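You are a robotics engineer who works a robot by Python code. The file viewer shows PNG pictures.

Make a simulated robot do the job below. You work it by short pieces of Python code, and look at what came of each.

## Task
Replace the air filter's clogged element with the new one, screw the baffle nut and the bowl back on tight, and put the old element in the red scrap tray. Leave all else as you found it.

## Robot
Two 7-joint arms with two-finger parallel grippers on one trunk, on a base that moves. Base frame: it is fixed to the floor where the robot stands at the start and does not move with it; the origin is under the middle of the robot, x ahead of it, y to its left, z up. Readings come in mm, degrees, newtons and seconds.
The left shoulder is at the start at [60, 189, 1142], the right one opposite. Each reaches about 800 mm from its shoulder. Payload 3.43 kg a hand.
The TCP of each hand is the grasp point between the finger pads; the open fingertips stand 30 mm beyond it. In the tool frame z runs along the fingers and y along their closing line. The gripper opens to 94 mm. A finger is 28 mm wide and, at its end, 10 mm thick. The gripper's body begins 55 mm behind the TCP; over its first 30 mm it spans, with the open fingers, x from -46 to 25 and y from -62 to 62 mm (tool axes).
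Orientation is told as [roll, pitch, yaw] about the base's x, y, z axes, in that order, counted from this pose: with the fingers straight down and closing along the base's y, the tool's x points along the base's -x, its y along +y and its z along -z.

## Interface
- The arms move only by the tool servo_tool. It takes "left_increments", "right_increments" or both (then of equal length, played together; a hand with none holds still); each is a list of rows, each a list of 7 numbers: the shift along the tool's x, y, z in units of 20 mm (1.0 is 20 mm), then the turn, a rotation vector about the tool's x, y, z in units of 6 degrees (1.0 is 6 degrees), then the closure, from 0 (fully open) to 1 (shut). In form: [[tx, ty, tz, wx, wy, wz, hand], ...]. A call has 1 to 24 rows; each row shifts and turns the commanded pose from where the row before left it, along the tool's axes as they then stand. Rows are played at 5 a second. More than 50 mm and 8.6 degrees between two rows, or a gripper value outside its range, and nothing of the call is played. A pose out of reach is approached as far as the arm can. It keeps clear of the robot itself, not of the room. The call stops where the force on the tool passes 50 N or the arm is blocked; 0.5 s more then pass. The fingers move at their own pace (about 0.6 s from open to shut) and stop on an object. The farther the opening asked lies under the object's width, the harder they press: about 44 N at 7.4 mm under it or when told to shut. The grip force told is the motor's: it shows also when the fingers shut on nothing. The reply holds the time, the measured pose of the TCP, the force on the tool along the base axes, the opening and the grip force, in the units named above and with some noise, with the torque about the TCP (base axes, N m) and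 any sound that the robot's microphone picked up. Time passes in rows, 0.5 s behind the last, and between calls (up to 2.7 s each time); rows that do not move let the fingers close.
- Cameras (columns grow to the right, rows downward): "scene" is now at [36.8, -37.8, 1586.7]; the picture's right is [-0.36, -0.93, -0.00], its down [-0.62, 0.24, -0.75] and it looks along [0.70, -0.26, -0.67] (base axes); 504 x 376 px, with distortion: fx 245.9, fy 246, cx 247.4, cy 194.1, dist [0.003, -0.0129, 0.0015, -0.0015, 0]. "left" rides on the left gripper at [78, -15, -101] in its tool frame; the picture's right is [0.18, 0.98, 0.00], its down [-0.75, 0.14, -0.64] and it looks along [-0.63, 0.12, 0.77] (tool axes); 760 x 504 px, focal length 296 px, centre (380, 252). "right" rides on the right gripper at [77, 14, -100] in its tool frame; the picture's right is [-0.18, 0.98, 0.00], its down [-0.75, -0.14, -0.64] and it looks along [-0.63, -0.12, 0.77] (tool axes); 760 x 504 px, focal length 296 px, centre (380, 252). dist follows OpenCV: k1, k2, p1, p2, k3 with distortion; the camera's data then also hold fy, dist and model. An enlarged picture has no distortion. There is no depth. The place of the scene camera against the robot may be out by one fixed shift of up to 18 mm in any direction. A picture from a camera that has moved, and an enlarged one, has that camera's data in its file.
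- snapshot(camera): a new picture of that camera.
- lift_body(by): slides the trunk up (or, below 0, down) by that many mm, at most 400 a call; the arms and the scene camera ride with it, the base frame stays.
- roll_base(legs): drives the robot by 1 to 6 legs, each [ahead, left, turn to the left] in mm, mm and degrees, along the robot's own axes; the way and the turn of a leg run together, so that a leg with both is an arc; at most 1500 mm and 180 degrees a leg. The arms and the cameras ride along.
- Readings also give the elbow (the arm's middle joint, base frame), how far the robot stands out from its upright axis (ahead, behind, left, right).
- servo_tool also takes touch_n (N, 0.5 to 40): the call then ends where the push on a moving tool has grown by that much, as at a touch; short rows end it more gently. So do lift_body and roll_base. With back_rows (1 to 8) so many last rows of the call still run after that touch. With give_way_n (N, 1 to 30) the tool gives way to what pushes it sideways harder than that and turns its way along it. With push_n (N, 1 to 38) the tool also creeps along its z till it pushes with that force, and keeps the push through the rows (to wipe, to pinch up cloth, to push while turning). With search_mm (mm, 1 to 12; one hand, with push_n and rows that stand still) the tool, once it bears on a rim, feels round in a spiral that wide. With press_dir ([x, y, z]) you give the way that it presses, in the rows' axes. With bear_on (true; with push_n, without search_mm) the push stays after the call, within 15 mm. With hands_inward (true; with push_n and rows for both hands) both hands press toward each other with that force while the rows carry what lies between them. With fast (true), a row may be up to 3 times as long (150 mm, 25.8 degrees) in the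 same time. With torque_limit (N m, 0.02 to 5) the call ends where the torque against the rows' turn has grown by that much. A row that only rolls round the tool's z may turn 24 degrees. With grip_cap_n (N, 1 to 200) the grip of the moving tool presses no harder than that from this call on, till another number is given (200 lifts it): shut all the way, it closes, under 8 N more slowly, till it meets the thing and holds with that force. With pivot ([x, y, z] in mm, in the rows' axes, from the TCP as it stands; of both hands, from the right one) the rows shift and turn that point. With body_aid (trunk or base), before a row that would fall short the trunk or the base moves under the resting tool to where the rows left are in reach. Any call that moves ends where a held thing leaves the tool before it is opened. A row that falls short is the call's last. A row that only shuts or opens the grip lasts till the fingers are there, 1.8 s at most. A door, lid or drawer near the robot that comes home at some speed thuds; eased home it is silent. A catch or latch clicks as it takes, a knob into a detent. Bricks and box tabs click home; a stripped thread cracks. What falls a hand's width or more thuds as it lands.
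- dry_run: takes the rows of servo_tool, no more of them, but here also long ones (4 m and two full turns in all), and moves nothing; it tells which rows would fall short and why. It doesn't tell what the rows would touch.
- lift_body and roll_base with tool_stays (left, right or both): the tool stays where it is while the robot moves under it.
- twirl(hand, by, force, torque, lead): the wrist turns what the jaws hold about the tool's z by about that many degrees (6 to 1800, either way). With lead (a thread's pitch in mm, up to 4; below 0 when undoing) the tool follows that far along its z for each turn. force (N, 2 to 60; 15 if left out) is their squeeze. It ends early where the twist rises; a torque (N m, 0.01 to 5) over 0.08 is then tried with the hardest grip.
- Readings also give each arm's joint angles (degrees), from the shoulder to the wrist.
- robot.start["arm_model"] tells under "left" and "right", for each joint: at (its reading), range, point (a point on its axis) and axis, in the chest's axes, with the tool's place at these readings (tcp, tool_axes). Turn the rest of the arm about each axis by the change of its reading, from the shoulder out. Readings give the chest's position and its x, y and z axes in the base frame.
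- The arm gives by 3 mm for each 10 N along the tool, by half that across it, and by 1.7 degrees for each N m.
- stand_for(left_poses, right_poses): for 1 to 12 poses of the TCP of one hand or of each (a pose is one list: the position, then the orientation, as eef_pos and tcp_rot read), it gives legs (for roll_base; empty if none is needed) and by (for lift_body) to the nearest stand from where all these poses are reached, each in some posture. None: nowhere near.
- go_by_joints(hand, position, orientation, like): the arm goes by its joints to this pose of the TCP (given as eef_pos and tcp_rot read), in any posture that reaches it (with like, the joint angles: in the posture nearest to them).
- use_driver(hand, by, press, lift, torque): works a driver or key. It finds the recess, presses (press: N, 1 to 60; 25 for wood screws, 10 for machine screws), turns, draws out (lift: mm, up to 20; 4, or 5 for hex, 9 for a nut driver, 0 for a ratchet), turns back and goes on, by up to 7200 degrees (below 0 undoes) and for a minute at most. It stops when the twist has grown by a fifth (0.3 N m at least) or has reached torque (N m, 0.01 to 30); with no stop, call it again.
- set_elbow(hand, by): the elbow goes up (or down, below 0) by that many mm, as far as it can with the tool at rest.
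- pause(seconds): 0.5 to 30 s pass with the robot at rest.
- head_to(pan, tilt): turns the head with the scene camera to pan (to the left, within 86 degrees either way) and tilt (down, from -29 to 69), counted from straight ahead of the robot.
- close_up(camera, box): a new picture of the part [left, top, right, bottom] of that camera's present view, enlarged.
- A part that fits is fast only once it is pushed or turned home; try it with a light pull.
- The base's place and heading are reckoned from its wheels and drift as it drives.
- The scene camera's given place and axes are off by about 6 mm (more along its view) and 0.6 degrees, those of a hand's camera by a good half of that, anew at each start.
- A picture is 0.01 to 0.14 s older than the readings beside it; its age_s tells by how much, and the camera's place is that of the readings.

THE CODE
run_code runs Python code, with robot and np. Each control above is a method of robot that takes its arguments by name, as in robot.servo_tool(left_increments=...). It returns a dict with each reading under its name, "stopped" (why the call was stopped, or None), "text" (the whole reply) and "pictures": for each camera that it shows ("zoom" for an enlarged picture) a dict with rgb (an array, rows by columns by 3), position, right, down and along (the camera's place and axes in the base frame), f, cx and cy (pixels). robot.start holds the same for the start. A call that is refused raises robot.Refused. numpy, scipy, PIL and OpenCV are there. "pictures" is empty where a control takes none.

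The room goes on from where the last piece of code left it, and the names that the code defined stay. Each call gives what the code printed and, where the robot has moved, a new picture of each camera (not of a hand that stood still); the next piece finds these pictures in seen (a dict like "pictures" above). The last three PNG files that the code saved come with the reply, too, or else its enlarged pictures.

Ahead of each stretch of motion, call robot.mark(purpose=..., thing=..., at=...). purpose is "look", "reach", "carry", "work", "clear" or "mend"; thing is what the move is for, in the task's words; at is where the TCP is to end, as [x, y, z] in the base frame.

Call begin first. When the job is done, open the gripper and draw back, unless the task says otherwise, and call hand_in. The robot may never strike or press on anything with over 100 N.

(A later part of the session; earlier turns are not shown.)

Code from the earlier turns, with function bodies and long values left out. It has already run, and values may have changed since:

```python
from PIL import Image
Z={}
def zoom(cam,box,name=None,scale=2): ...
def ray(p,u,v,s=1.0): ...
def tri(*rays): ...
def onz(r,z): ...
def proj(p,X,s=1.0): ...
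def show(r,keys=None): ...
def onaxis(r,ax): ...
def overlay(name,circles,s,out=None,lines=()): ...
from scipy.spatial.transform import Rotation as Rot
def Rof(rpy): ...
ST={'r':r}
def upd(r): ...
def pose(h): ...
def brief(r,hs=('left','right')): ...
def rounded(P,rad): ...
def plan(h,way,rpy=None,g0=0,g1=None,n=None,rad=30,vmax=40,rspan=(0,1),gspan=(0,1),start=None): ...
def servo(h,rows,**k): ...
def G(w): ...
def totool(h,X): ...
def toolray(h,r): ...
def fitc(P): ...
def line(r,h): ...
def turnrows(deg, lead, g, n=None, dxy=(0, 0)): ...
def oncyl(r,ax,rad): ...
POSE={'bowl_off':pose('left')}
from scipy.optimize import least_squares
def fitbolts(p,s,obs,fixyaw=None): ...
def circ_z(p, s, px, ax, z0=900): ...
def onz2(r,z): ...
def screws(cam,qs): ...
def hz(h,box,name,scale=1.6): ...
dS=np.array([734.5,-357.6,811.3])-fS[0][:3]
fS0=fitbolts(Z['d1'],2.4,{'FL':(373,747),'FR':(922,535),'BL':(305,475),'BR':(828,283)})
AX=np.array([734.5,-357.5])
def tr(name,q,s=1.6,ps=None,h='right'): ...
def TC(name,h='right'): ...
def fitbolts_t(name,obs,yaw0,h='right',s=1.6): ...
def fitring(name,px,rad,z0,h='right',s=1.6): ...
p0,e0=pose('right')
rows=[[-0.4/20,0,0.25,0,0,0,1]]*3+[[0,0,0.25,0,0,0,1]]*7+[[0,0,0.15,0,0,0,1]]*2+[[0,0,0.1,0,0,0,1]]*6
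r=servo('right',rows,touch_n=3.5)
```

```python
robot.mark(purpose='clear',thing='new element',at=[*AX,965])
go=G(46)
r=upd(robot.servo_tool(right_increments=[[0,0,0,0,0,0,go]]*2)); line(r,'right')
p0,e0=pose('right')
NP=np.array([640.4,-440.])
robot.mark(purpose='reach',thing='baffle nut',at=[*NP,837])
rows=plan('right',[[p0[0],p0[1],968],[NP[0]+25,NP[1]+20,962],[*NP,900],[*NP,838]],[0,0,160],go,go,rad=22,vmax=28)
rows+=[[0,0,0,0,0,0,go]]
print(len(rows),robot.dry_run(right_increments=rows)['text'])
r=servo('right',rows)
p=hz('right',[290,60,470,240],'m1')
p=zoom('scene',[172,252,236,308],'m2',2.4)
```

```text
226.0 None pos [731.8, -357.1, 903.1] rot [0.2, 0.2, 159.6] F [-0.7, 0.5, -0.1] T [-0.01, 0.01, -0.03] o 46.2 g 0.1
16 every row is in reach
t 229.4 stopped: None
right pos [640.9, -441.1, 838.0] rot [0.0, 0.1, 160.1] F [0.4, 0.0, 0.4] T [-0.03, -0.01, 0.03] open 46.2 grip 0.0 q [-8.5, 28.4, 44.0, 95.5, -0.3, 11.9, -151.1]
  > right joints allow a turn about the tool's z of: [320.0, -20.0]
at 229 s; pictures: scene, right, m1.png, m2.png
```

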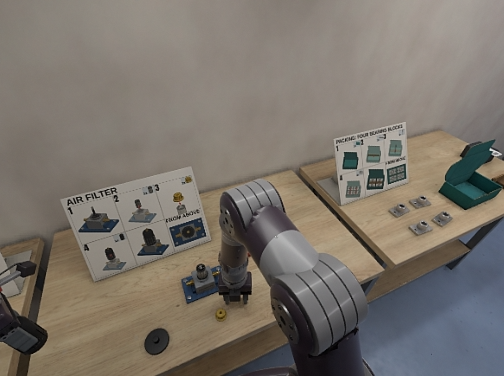

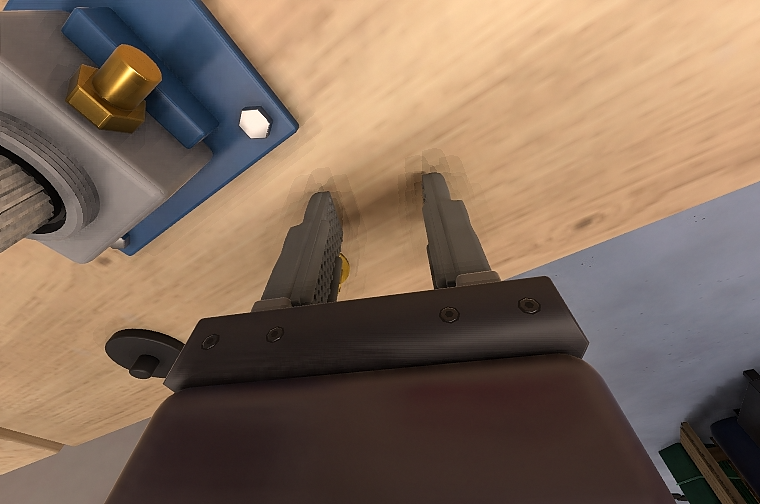

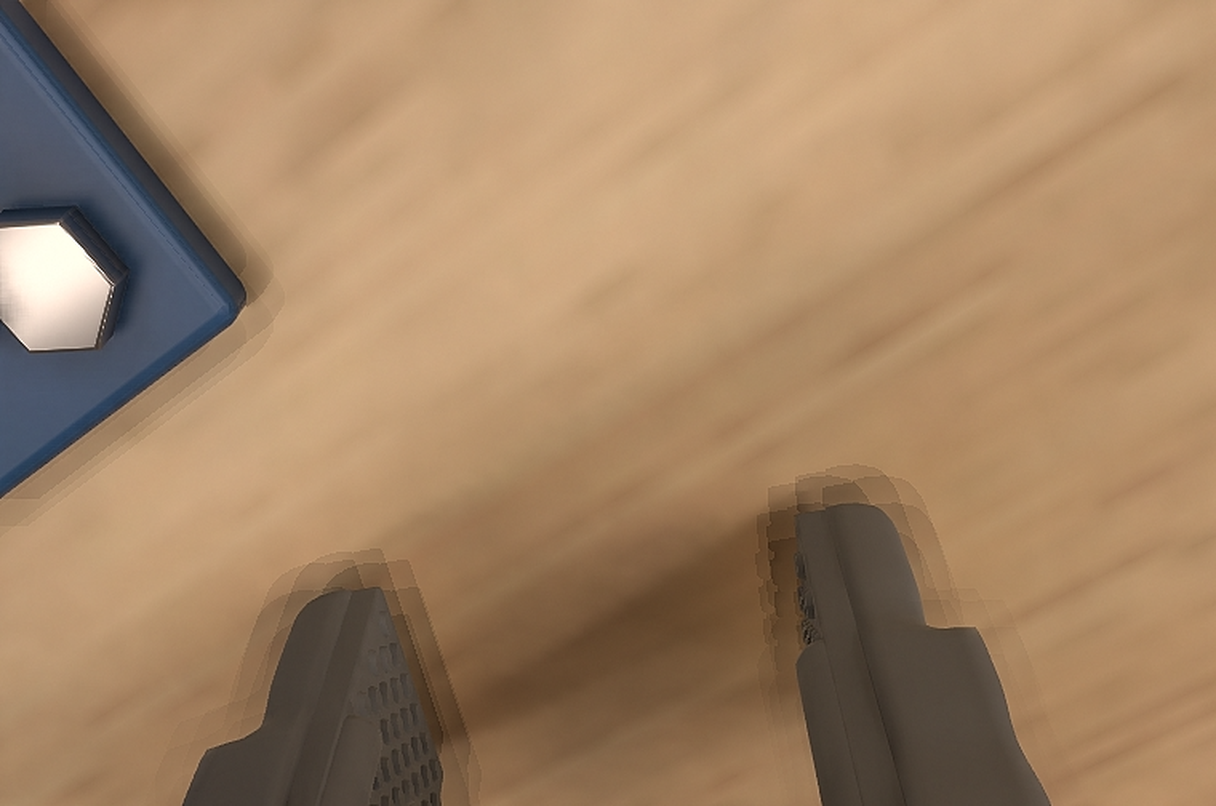

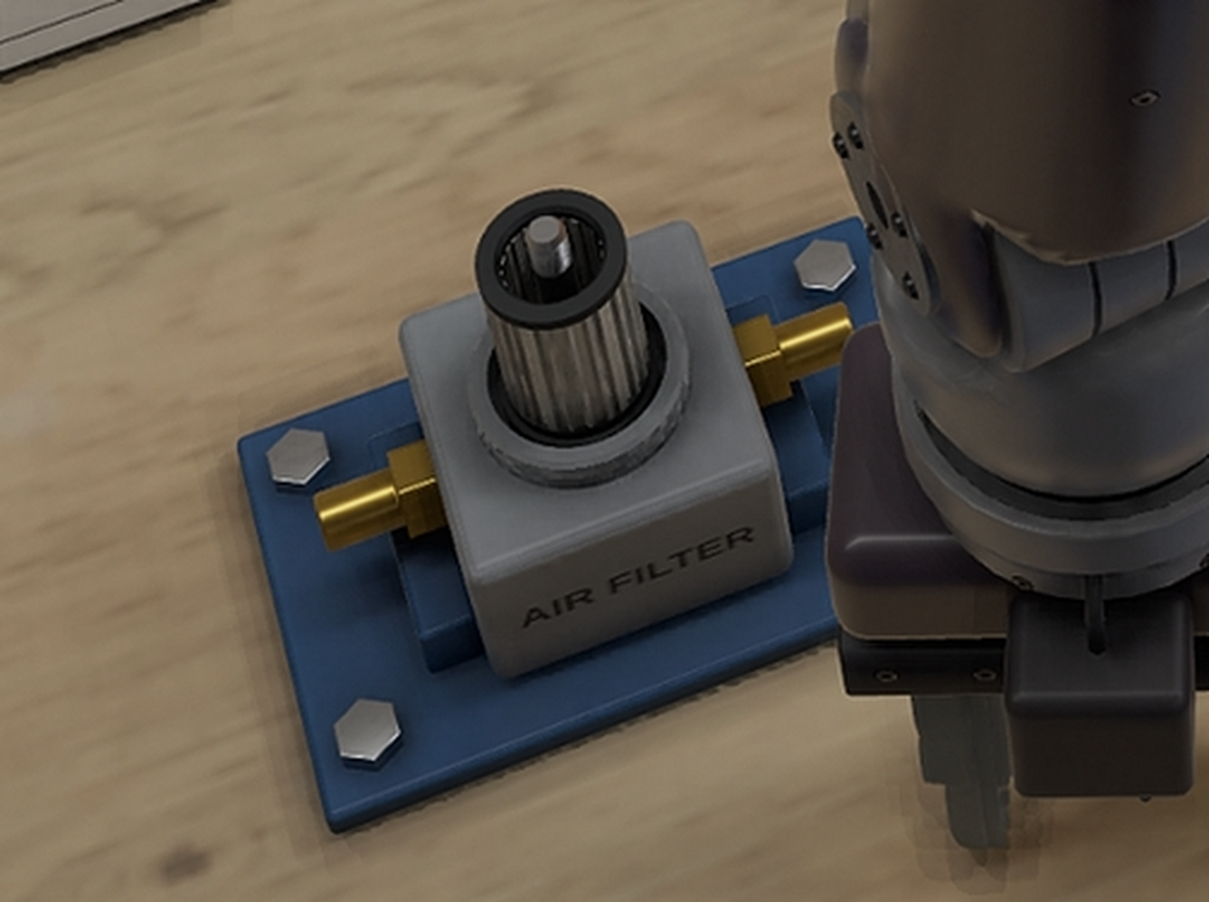

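```python
p=zoom('scene',[200,290,255,335],'m3',2)
p=hz('right',[300,225,400,310],'m4',1.2)
print(ST['r']['text'])
print('nut earlier (from k4, l1)',onz(ray(Z['k4'],1028,474,1.6),819.3),onz(ray(Z['l1'],1185,555,1.6),819.3))
```

```text
clock: 229.4
left_eef_pos: [640.4, 42.2, 1035.1]
left_tcp_rot: [0.0, 0.0, 121.4]
left_contact_force: [-0.2, -0.3, -0.9]
left_ft_torque: [-0.03, 0.0, 0.01]
left_opening: 53.7
left_finger_force: 41.7
left_joint angles: [25.0, 15.5, 14.7, 107.7, 0.0, 42.1, 96.2]
left_elbow: [453.3, -49.3, 1416.4]
right_eef_pos: [640.9, -441.1, 838.0]
right_tcp_rot: [0.0, 0.1, 160.1]
right_contact_force: [0.4, 0.0, 0.4]
right_ft_torque: [-0.03, -0.01, 0.03]
right_opening: 46.2
right_finger_force: 0.0
right_joint angles: [-8.5, 28.4, 44.0, 95.5, -0.3, 11.9, -151.1]
right_elbow: [549.3, -454.5, 1299.8]
right joints allow a turn about the tool's z of: [320.0, -20.0]
trunk travel left (down, up): [-717.0, 273.0]
robot x, y, heading: [253.8, -302.1, 0.4]
stands out: [481.0, 230.0, 391.0, 263.0]
chest position: [254.3, -301.3, 1145.2]
chest axes: [[1.0, 0.0033, -0.0016], [-0.0033, 1.0, -0.0006], [0.0016, 0.0006, 1.0]]
head pan, tilt: [-20.8, 41.7]
nut earlier (from k4, l1) [ 642.  -437.9  819.3] [ 642.  -439.1  819.3]
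at 229 s; pictures: m3.png, m4.png
```

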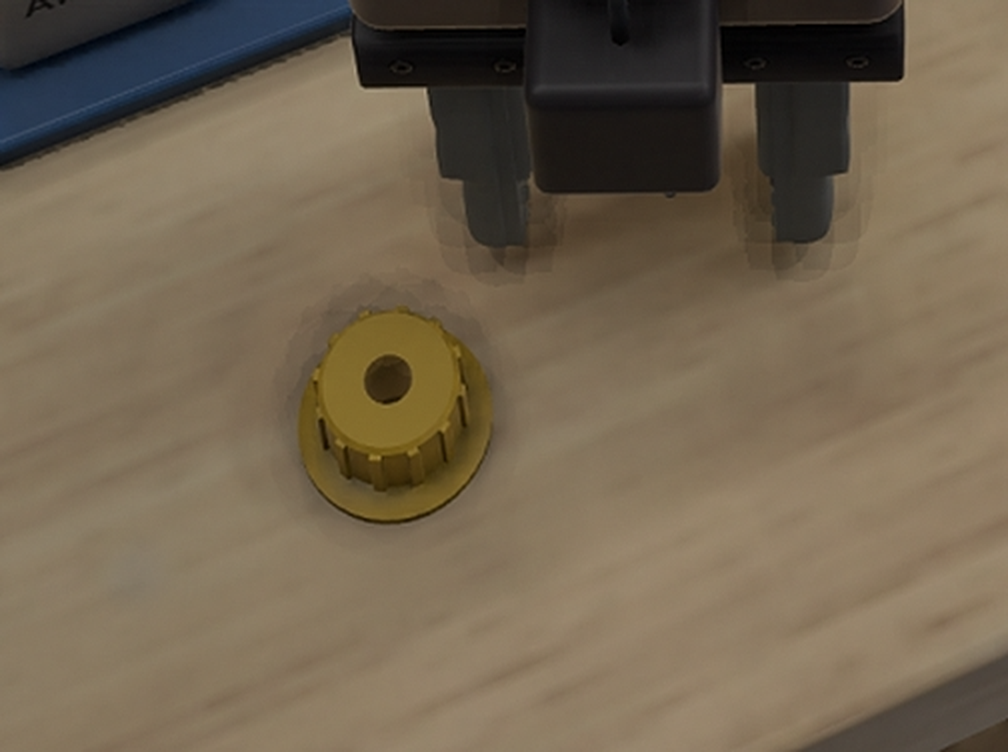

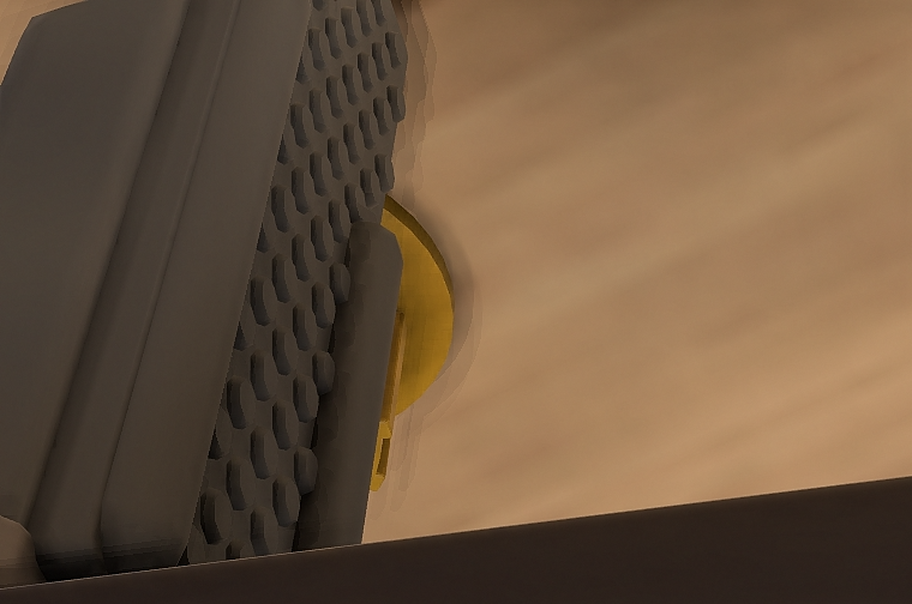

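```python
ps=dict(Z['m3']); ps['position']=ps['position']+dS
N2=onz(ray(ps,387,379,2),819.3); print(N2)
N2=N2[:2]
robot.mark(purpose='mend',thing='baffle nut',at=[*N2,837])
p0,e0=pose('right'); go=G(56)
rows=plan('right',[[p0[0],p0[1],875],[*N2,875],[*N2,862]],[0,0,160],G(46),go,rad=12,n=11,gspan=(0.3,0.7))
rows+=[[0,0,0,0,0,0,go]]
r=servo('right',rows)
p=hz('right',[290,60,470,240],'n1')
```

```text
[ 614.4 -381.5  819.3]
t 232.0 stopped: None
right pos [616.7, -378.7, 860.8] rot [0.2, 0.1, 160.1] F [-0.9, 0.1, 0.8] T [0.02, 0.04, 0.0] open 56.1 grip 0.0 q [-20.1, 23.3, 43.4, 99.7, -0.7, 13.5, -139.1]
  > right joints allow a turn about the tool's z of: [310.0, -30.0]
at 232 s; pictures: scene, right, n1.png
```

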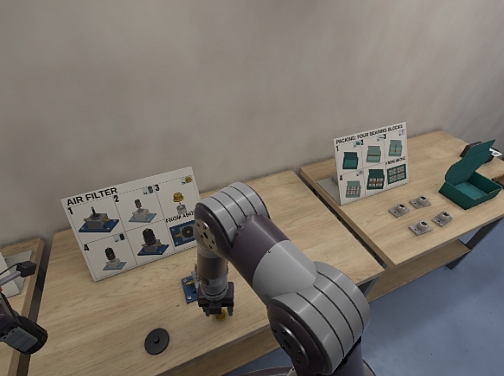

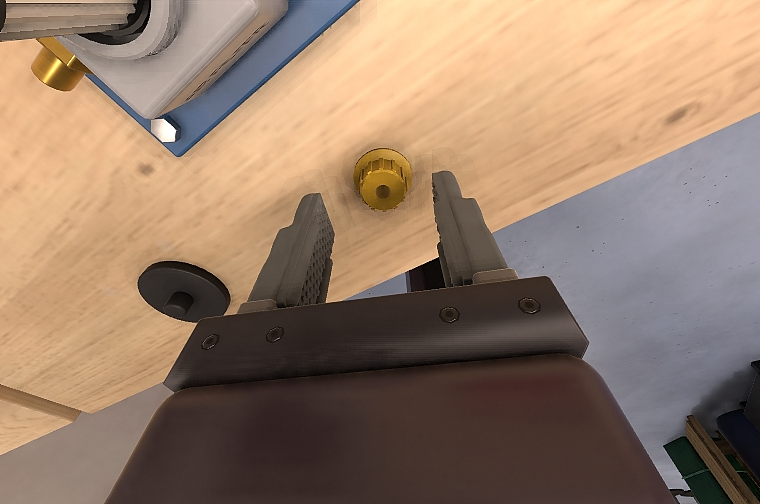

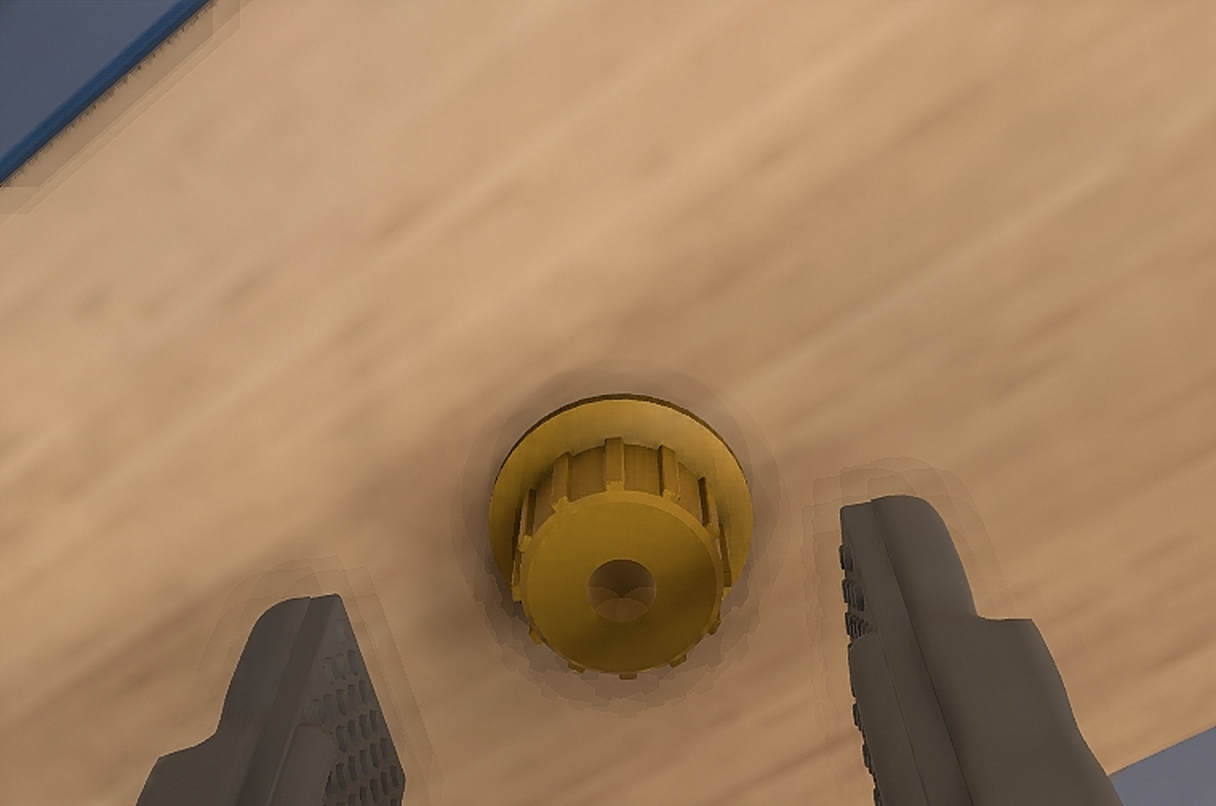

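```python
fl_n1=[(489,520),(505,458),(545,421),(620,400),(695,421),(738,465),(753,520),(742,570),(502,572)]
fl_f2=[(462,625),(482,560),(535,517),(605,499),(685,517),(735,565),(754,630),(738,685),(480,688)]
print(fitring('n1',fl_n1,17.75,58),fitring('f2',fl_f2,17.75,34))
for z in (41.5,42.5): print(onz(ray(TC('n1'),621,591,1.6),z))
```

```text
(array([ 0.88,  2.03, 59.8 ]), array([-0.03,  0.34,  0.04, -0.15, -0.14, -0.01,  0.07,  0.09, -0.22])) (array([-0.99, -0.05, 35.48]), array([-0.  ,  0.13, -0.12, -0.03,  0.11, -0.07,  0.02,  0.  , -0.03]))
[ 1.5  2.1 41.5]
[ 1.   2.  42.5]
at 232 s; pictures: none, as the robot has not moved
```

```python
w=np.array([0.15,0.28,0.27,0.19,0.11]); wl=np.array([.5,.5,0,0,0]); gs=[G(56),G(54),G(50),G(47),G(44)]
rows=[[1.85*b/20,2.1*b/20,24.0*a/20,0,0,0,g] for a,b,g in zip(w,wl,gs)]+[[0,0,0,0,0,0,G(44)]]
rows=[[float(x) for x in q] for q in rows]
r=servo('right',rows)
p=hz('right',[290,60,470,240],'n2')
```

```text
t 233.5 stopped: None
right pos [617.1, -384.2, 836.8] rot [-0.2, -0.2, 160.0] F [0.0, 0.2, 0.3] T [-0.02, 0.01, 0.01] open 44.0 grip 0.0 q [-19.0, 27.2, 44.8, 97.3, 2.5, 10.7, -143.3]
  > right joints allow a turn about the tool's z of: [310.0, -30.0]
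at 234 s; pictures: scene, right, n2.png
```

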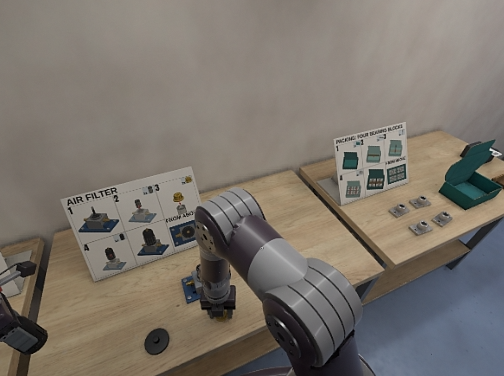

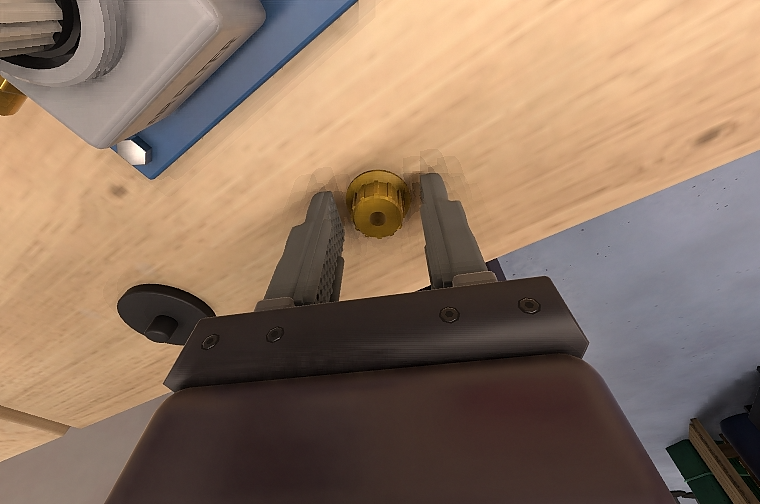

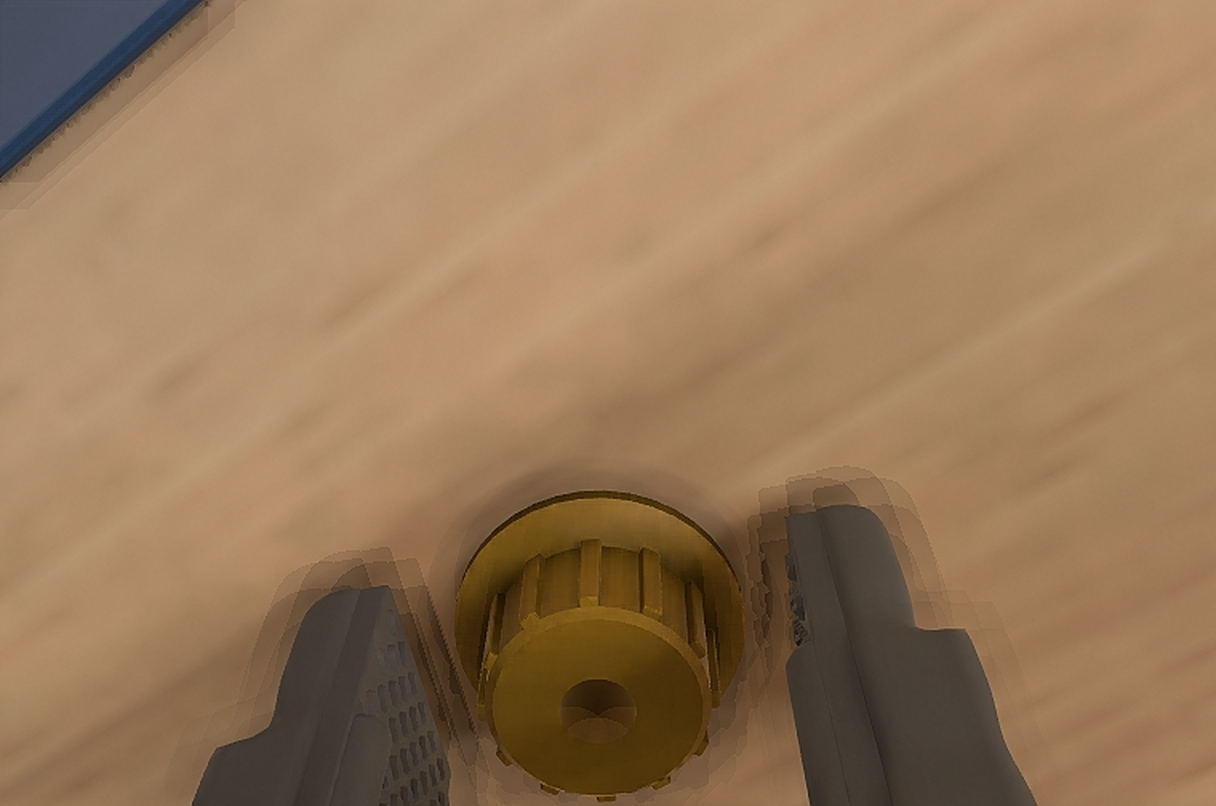

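```python
r=upd(robot.servo_tool(right_increments=[[0,0,0,0,0,0,1]]*3,grip_cap_n=30)); line(r,'right')
p=hz('right',[290,60,470,240],'n3')
if 25<r['right_opening']<29.5:
    p0,e0=pose('right')
    robot.mark(purpose='carry',thing='baffle nut',at=[*AX,944])
    rows=plan('right',[[p0[0],p0[1],940],[670,-372,982],[*AX,980],[*AX,954]],[0,0,169.5],1,1,rad=30,vmax=24,rspan=(0.2,0.8))
    rows+=[[0,0,0,0,0,0,1]]
    print(len(rows),robot.dry_run(right_increments=rows)['text'])
    r=servo('right',rows)
    p=hz('right',[290,60,470,240],'n4')
    p=zoom('scene',[172,240,236,305],'n5',2)
```

```text
234.9 None pos [617.1, -384.3, 837.3] rot [-0.3, 0.0, 160.1] F [0.6, -1.1, 1.9] T [0.01, -0.04, 0.0] o 26.5 g 26.7
17 every row is in reach
t 238.4 stopped: None
right pos [733.6, -354.6, 953.4] rot [0.0, 0.0, 169.5] F [-0.1, 0.3, 0.0] T [-0.01, 0.0, -0.01] open 26.5 grip 26.9 q [-17.6, 30.6, 26.4, 81.5, 0.0, 41.4, -151.7]
  > right joints allow a turn about the tool's z of: [320.0, -20.0]
at 238 s; pictures: scene, right, n3.png, n4.png, n5.png
```

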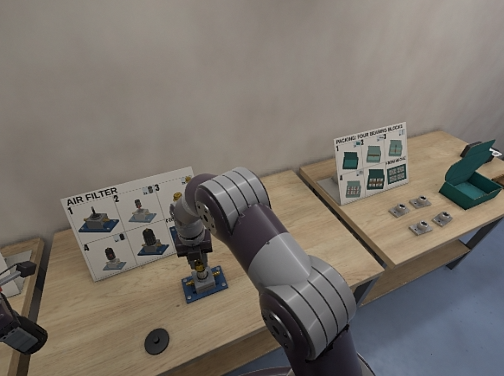

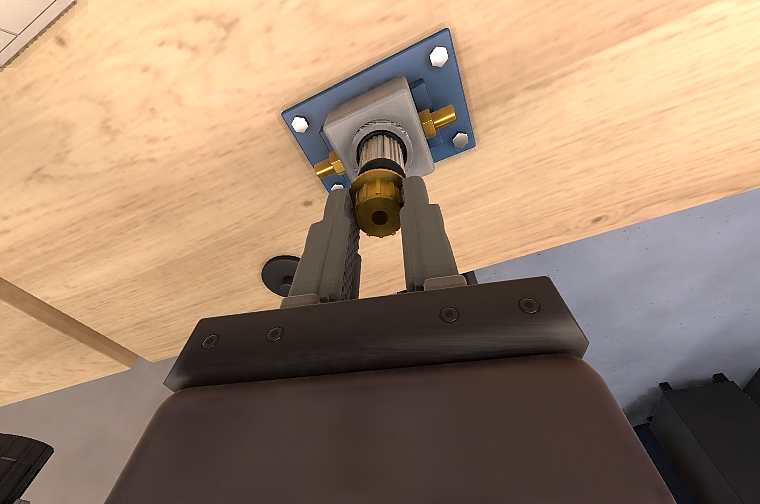

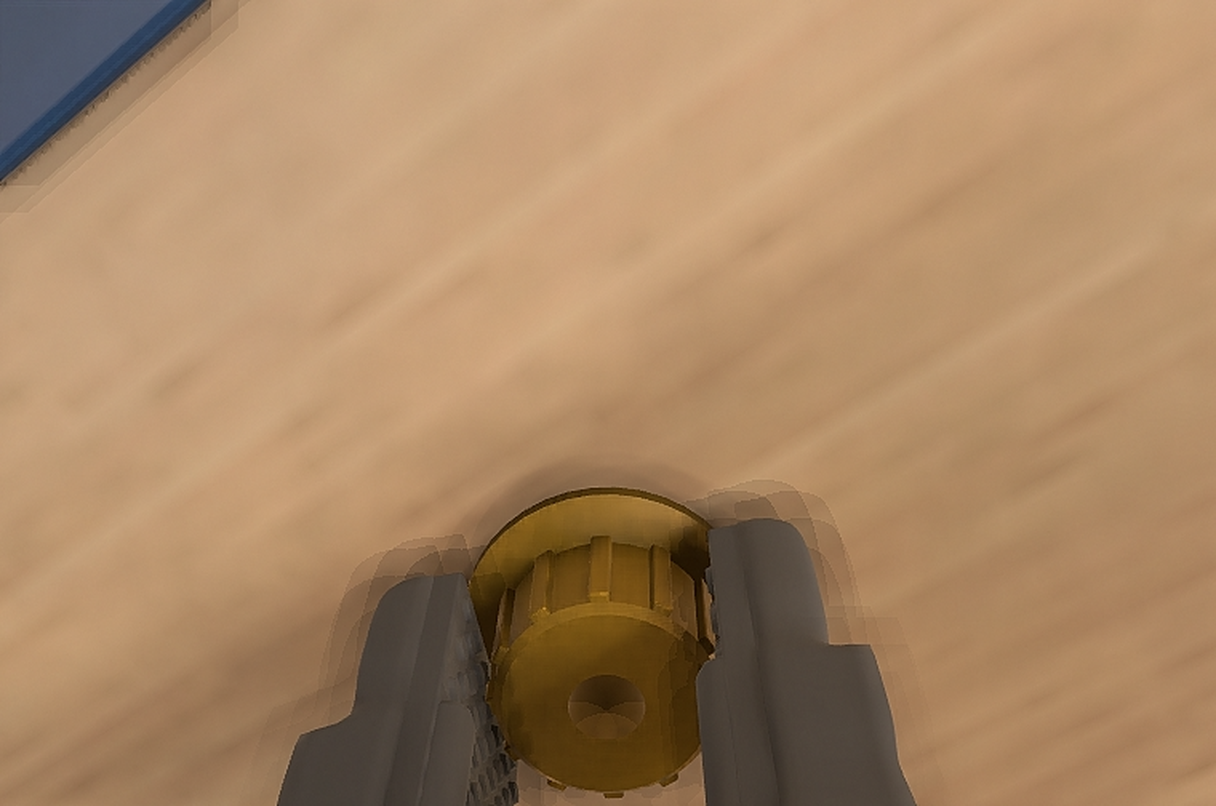

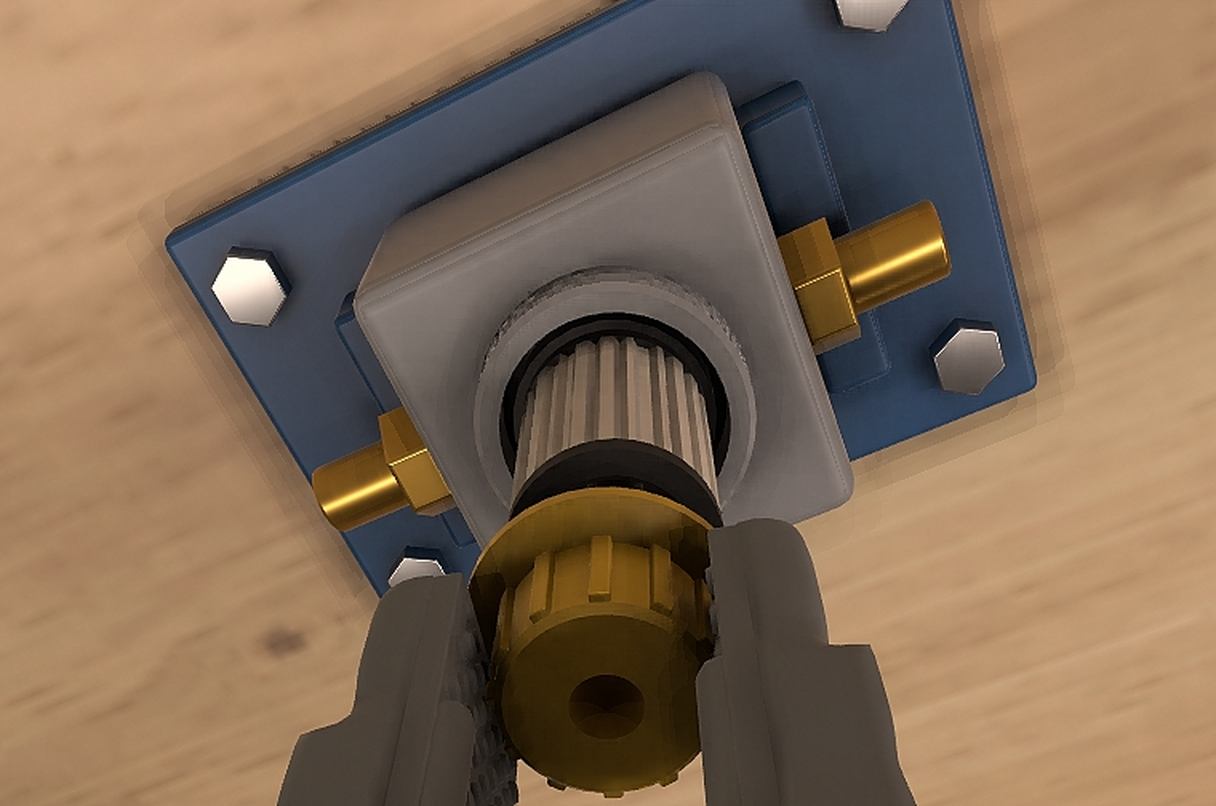

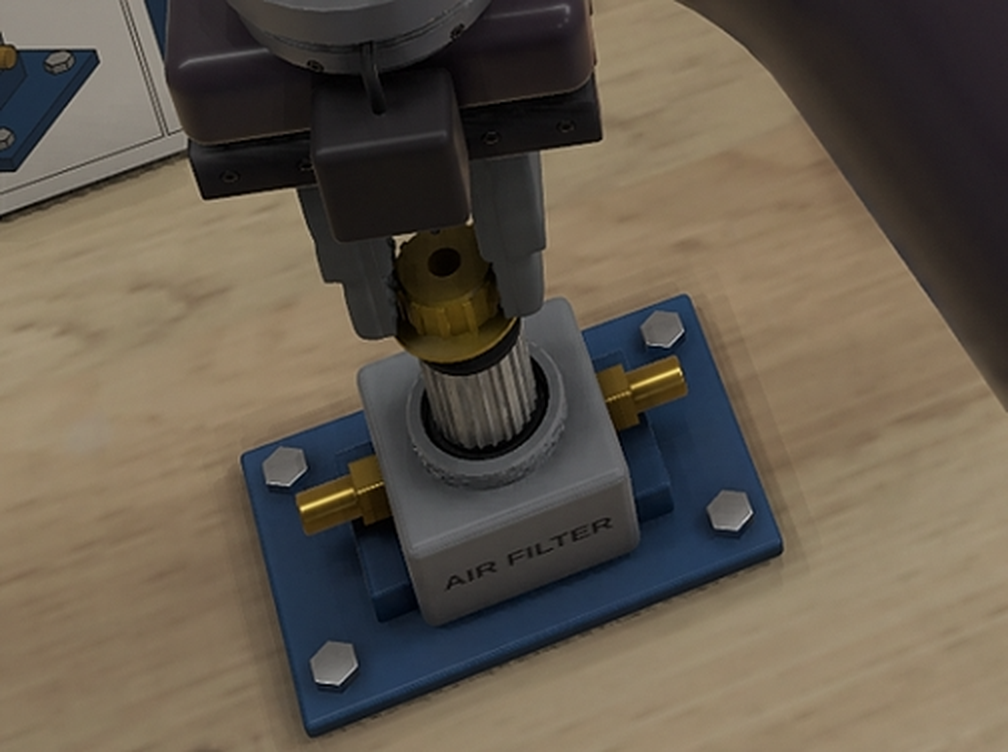

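```python
def relfit(refname,newname,items,h='right',s=1.6,sn=None):
    # items: (ref px, ref tool z, new px); returns where the work lies now against then, in the tool's frame
    sn=sn or s
    X=[onz2(ray(TC(refname,h),*a,s),z) for a,z,b in items]
    pn=TC(newname,h)
    def res(x):
        R=Rot.from_euler('z',x[3],degrees=True).as_matrix()
        return np.concatenate([np.array(proj(pn,R@P+x[:3],sn))-b for P,(a,z,b) in zip(X,items)])
    f=least_squares(res,[0,0,0,0]); return f.x.round(2),np.round(f.fun,1)
zb=130.5
items=[((228,325),zb,(248,290)),((975,398),zb,(969,361)),((143,275),zb+6,(166,241)),((1044,421),zb+6,(1035,384)),((720,163),zb-37,(720,124)),((338,345),zb-37,(355,303)),((607,357),zb-48.5,(615,313)),((941,238),zb-20,(934,202))]
print(relfit('f2','n4',items))
print('collar n4',fitc([onz2(ray(TC('n4'),*q,1.6),94) for q in [(500,415),(533,345),(615,313),(695,345),(729,415),(720,460),(510,460)]]))
print('collar f2',fitc([onz2(ray(TC('f2'),*q,1.6),82) for q in [(488,462),(522,392),(607,357),(692,392),(727,462),(718,508),(500,512)]]))
print('hole now',onz(ray(TC('n4'),606,707,1.6),17.3))
```

```text
(array([ 1.85,  1.4 , 12.85, -0.06]), array([-0.7, -0.1, -1. , -0.2, -0.7,  0.9,  0.1,  0.2,  1.9,  1.3,  0.9,
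        0. , -1. , -1. , -0. , -1. ]))
collar n4 (array([1.21, 1.39]), 17.44, array([ 0.27,  0.09, -0.19, -0.07,  0.24, -0.1 , -0.26]))
collar f2 (array([-0.99, -0.1 ]), 17.53, array([ 0.27, -0.02, -0.04, -0.14,  0.23, -0.08, -0.23]))
hole now [ 0.7  0.  17.3]
at 238 s; pictures: none, as the robot has not moved
```

```python
rows=[[0.55/20,0.75/20,0.1,0,0,0,1]]*2+[[0,0,0.075,0,0,0,1]]*8
r=servo('right',rows,touch_n=3)
p=hz('right',[290,60,470,240],'o1')
```

```text
t 240.4 stopped: stopped in row 7 (right hand): the force on the tool changed by as much as was asked; the commanded pose now lies on the row's line, as far along as the tool got
right pos [736.5, -357.7, 944.7] rot [-0.1, 0.1, 169.5] F [1.8, 2.4, -0.7] T [0.03, -0.07, 0.02] open 26.4 grip 25.8 q [-17.2, 31.6, 26.9, 81.2, 0.1, 40.0, -152.2]
  > right joints allow a turn about the tool's z of: [320.0, -20.0]
  > stopped in row 7 (right hand): the force on the tool changed by as much as was asked; the commanded pose now lies on the row's line, as far along as the tool got
at 240 s; pictures: scene, right, o1.png
```

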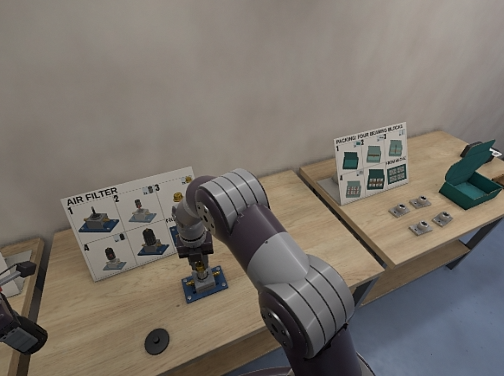

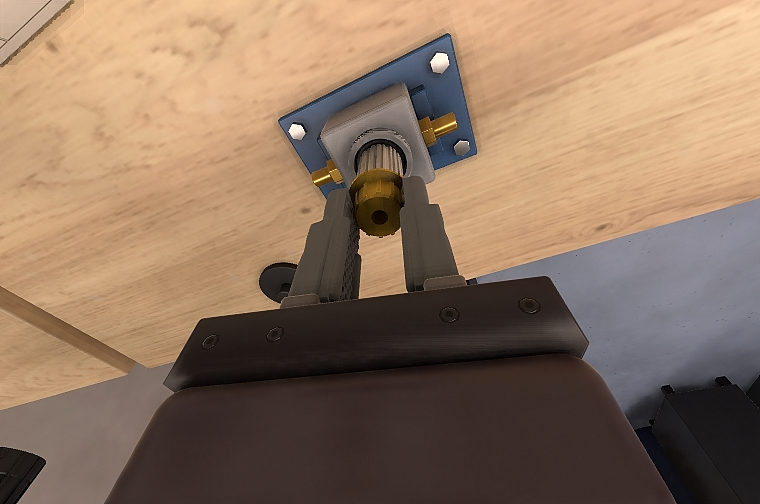

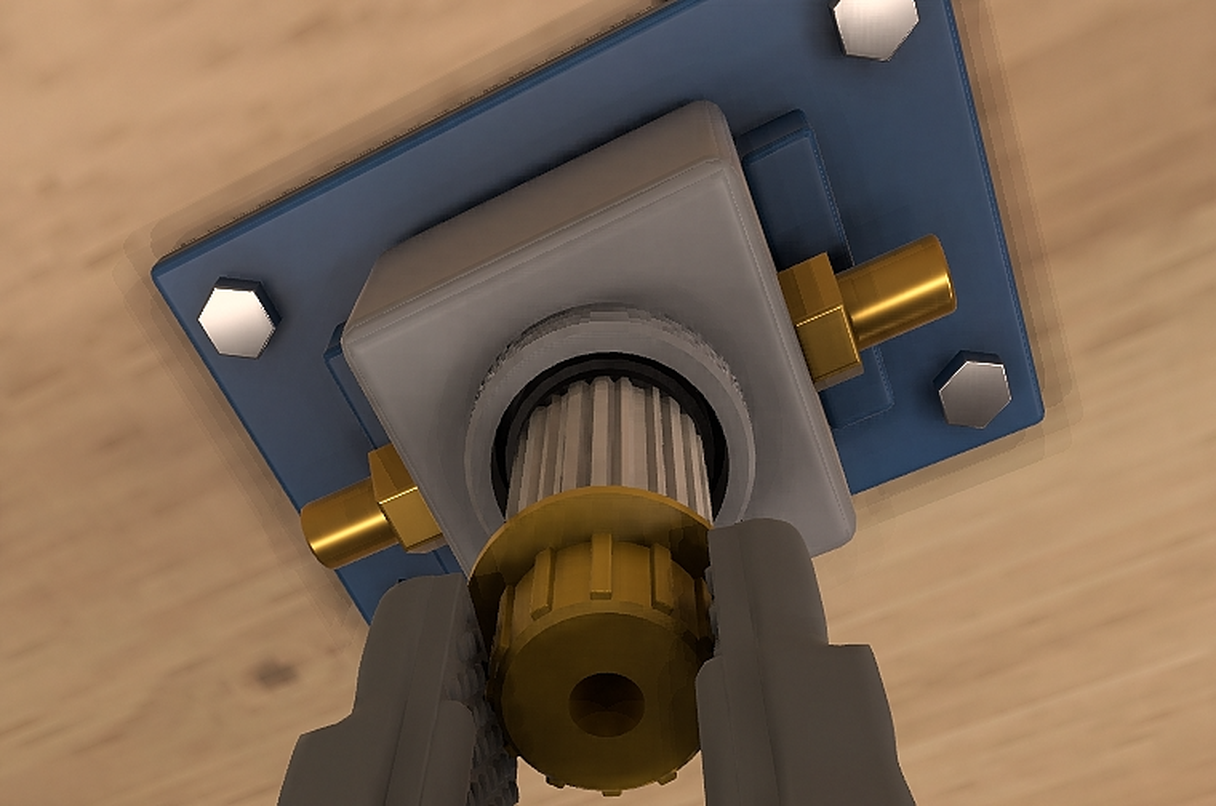

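```python
items=[((228,325),zb,(236,321)),((975,398),zb,(974,394)),((143,275),zb+6,(152,272)),((1044,421),zb+6,(1044,417)),((720,163),zb-37,(720,161)),((338,345),zb-37,(344,341)),((607,357),zb-48.5,(610,352)),((941,238),zb-20,(940,234))]
print(relfit('f2','o1',items))
print('hole now',onz(ray(TC('o1'),607,705,1.6),17.3))
```

```text
(array([-0.46,  0.42,  3.05, -0.06]), array([-0.9,  0.8, -0.1, -0.7, -1. ,  0.5, -1.7, -0.8,  1.7, -0.4,  0.8,
       -0.2,  0.4,  0.1, -0.1,  0.6]))
hole now [ 0.9  0.2 17.3]
at 240 s; pictures: none, as the robot has not moved
```

```python
robot.mark(purpose='work',thing='baffle nut',at=[*AX,937])
rows=[[-1.0/20,0,0,0,0,0,1]]+[[0,0,0,0,0,0,1]]*3
r=servo('right',rows,push_n=4); print(r.get('right_mean force'))
p=hz('right',[290,60,470,240],'o2')
import cv2
def track(refname,newname,pts,s=1.6,half=22,search=45):
    A=cv2.cvtColor(np.array(Image.open(refname+'.png').convert('RGB')),cv2.COLOR_RGB2GRAY); B=cv2.cvtColor(np.array(Image.open(newname+'.png').convert('RGB')),cv2.COLOR_RGB2GRAY)
    out=[]
    for (u,v) in pts:
        T=A[v-half:v+half+1,u-half:u+half+1]; u0=max(0,u-half-search);v0=max(0,v-half-search)
        Wn=B[v0:v+half+search+1,u0:u+half+search+1]
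        m=cv2.matchTemplate(Wn,T,cv2.TM_CCOEFF_NORMED); _,mx,_,(a,b)=cv2.minMaxLoc(m)
        def sub(l,c,r_): return 0.5*(l-r_)/(l-2*c+r_+1e-9)
        da=sub(m[b,a-1],m[b,a],m[b,a+1]) if 0<a<m.shape[1]-1 else 0; db=sub(m[b-1,a],m[b,a],m[b+1,a]) if 0<b<m.shape[0]-1 else 0
        out.append(((u0+a+da+half,v0+b+db+half),round(mx,2)))
    return out
REF2=[((228,325),zb),((975,398),zb),((143,275),zb+6),((1044,421),zb+6),((720,163),zb-37),((338,345),zb-37),((941,238),zb-20),((700,102),zb+4)]
def vs_f2(name):
    t=track('f2',name,[a for a,z in REF2],half=40)
    print([x[1] for x in t]); print(relfit('f2',name,[(a,z,x[0]) for (a,z),x in zip(REF2,t)]))
vs_f2('o1');vs_f2('o2')
```

```text
t 241.3 stopped: None
right pos [736.4, -357.7, 944.7] rot [-0.1, 0.3, 169.6] F [2.6, 0.2, 3.9] T [0.05, -0.07, 0.02] open 26.4 grip 26.5 q [-17.3, 31.6, 26.9, 81.2, 0.1, 39.9, -152.2]
  > right joints allow a turn about the tool's z of: [320.0, -20.0]
[3.46, 0.39, 4.83]
[0.98, 0.94, 0.99, 0.99, 0.99, 0.98, 0.98, 0.98]
(array([-0.44,  0.44,  2.93, -0.06]), array([-0.8,  0.1, -0.6, -0.4, -0.7,  0.7, -1.1, -0.3,  0.8, -0.2,  1. ,
        0.2,  0.7,  0.1,  0.2, -0.1]))
[0.98, 0.95, 0.99, 1.0, 0.99, 0.98, 0.98, 0.98]
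(array([-0.62,  0.48,  2.92, -0.02]), array([-0.8,  0.4, -0.8, -0.6, -1. ,  0.5, -1.3, -0.5,  0.9, -0.3,  1.1,
        0.2,  0.8,  0.1,  0.3,  0.2]))
at 241 s; pictures: scene, o2.png
```

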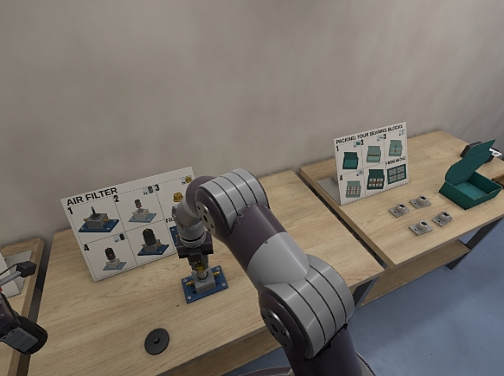

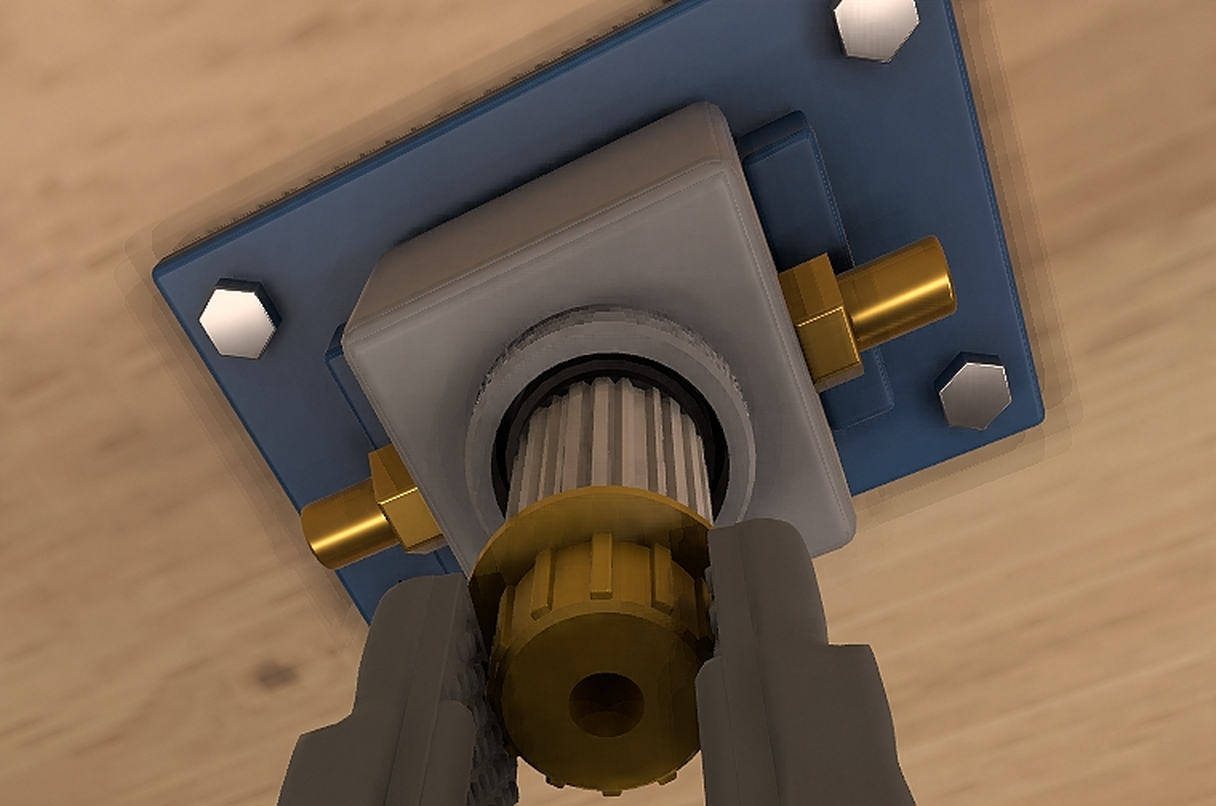

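```python
p=zoom('scene',[172,252,236,308],'o3',2.4)
```

```text
at 241 s; pictures: o3.png
```

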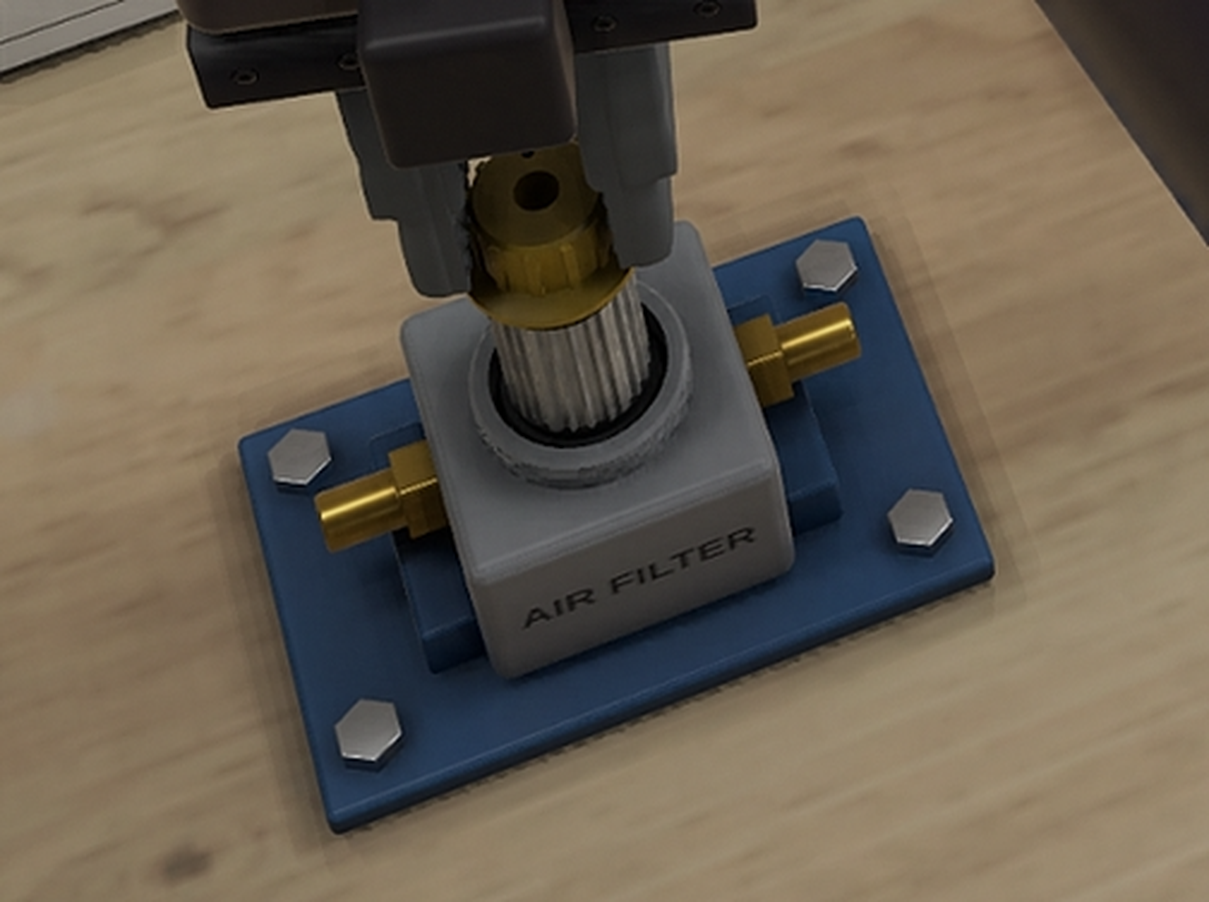

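```python
fo=fitbolts(Z['o3'],2.4,{'FL':(368,729),'FR':(920,518),'BL':(299,457),'BR':(827,265)});print(fo)
fd=fS0[0]
for dz in (4,5,6,7,8):
    a=onz2(ray(Z['d1'],543,223,2.4),fd[2]+109.0)-fd[:3]
    b=onz2(ray(Z['o3'],536,190,2.4),fo[0][2]+109.0+dz)-fo[0][:3]
    print(dz,np.round(b-a,2))
```

```text
(array([ 738.18, -349.71,  813.9 ,    2.26]), array([ 0.2,  0.8,  0.4,  0. ,  0.2, -1.2, -0.8,  0.4]))
4 [0.01 0.1  4.  ]
5 [-0.66  0.12  5.  ]
6 [-1.33  0.14  6.  ]
7 [-2.    0.16  7.  ]
8 [-2.68  0.18  8.  ]
at 241 s; pictures: none, as the robot has not moved
```

```python
rows=[[0.7/20,0,0,0,0,10/6,1]]+[[0,0,0,0,0,20/6,1]]*15
r=servo('right',rows,push_n=4,torque_limit=0.12)
p=hz('right',[290,60,470,240],'p1')
p=zoom('scene',[172,252,236,308],'p2',2.4)
```

```text
t 245.0 stopped: None
right pos [734.6, -356.4, 941.6] rot [-0.1, 0.1, -140.5] F [2.3, 4.5, 4.2] T [0.05, -0.04, 0.0] open 26.4 grip 26.6 q [-17.1, 31.7, 27.2, 80.8, 0.4, 40.1, 157.5]
  > right joints allow a turn about the tool's z of: [10.0, -330.0]
at 245 s; pictures: scene, right, p1.png, p2.png
```

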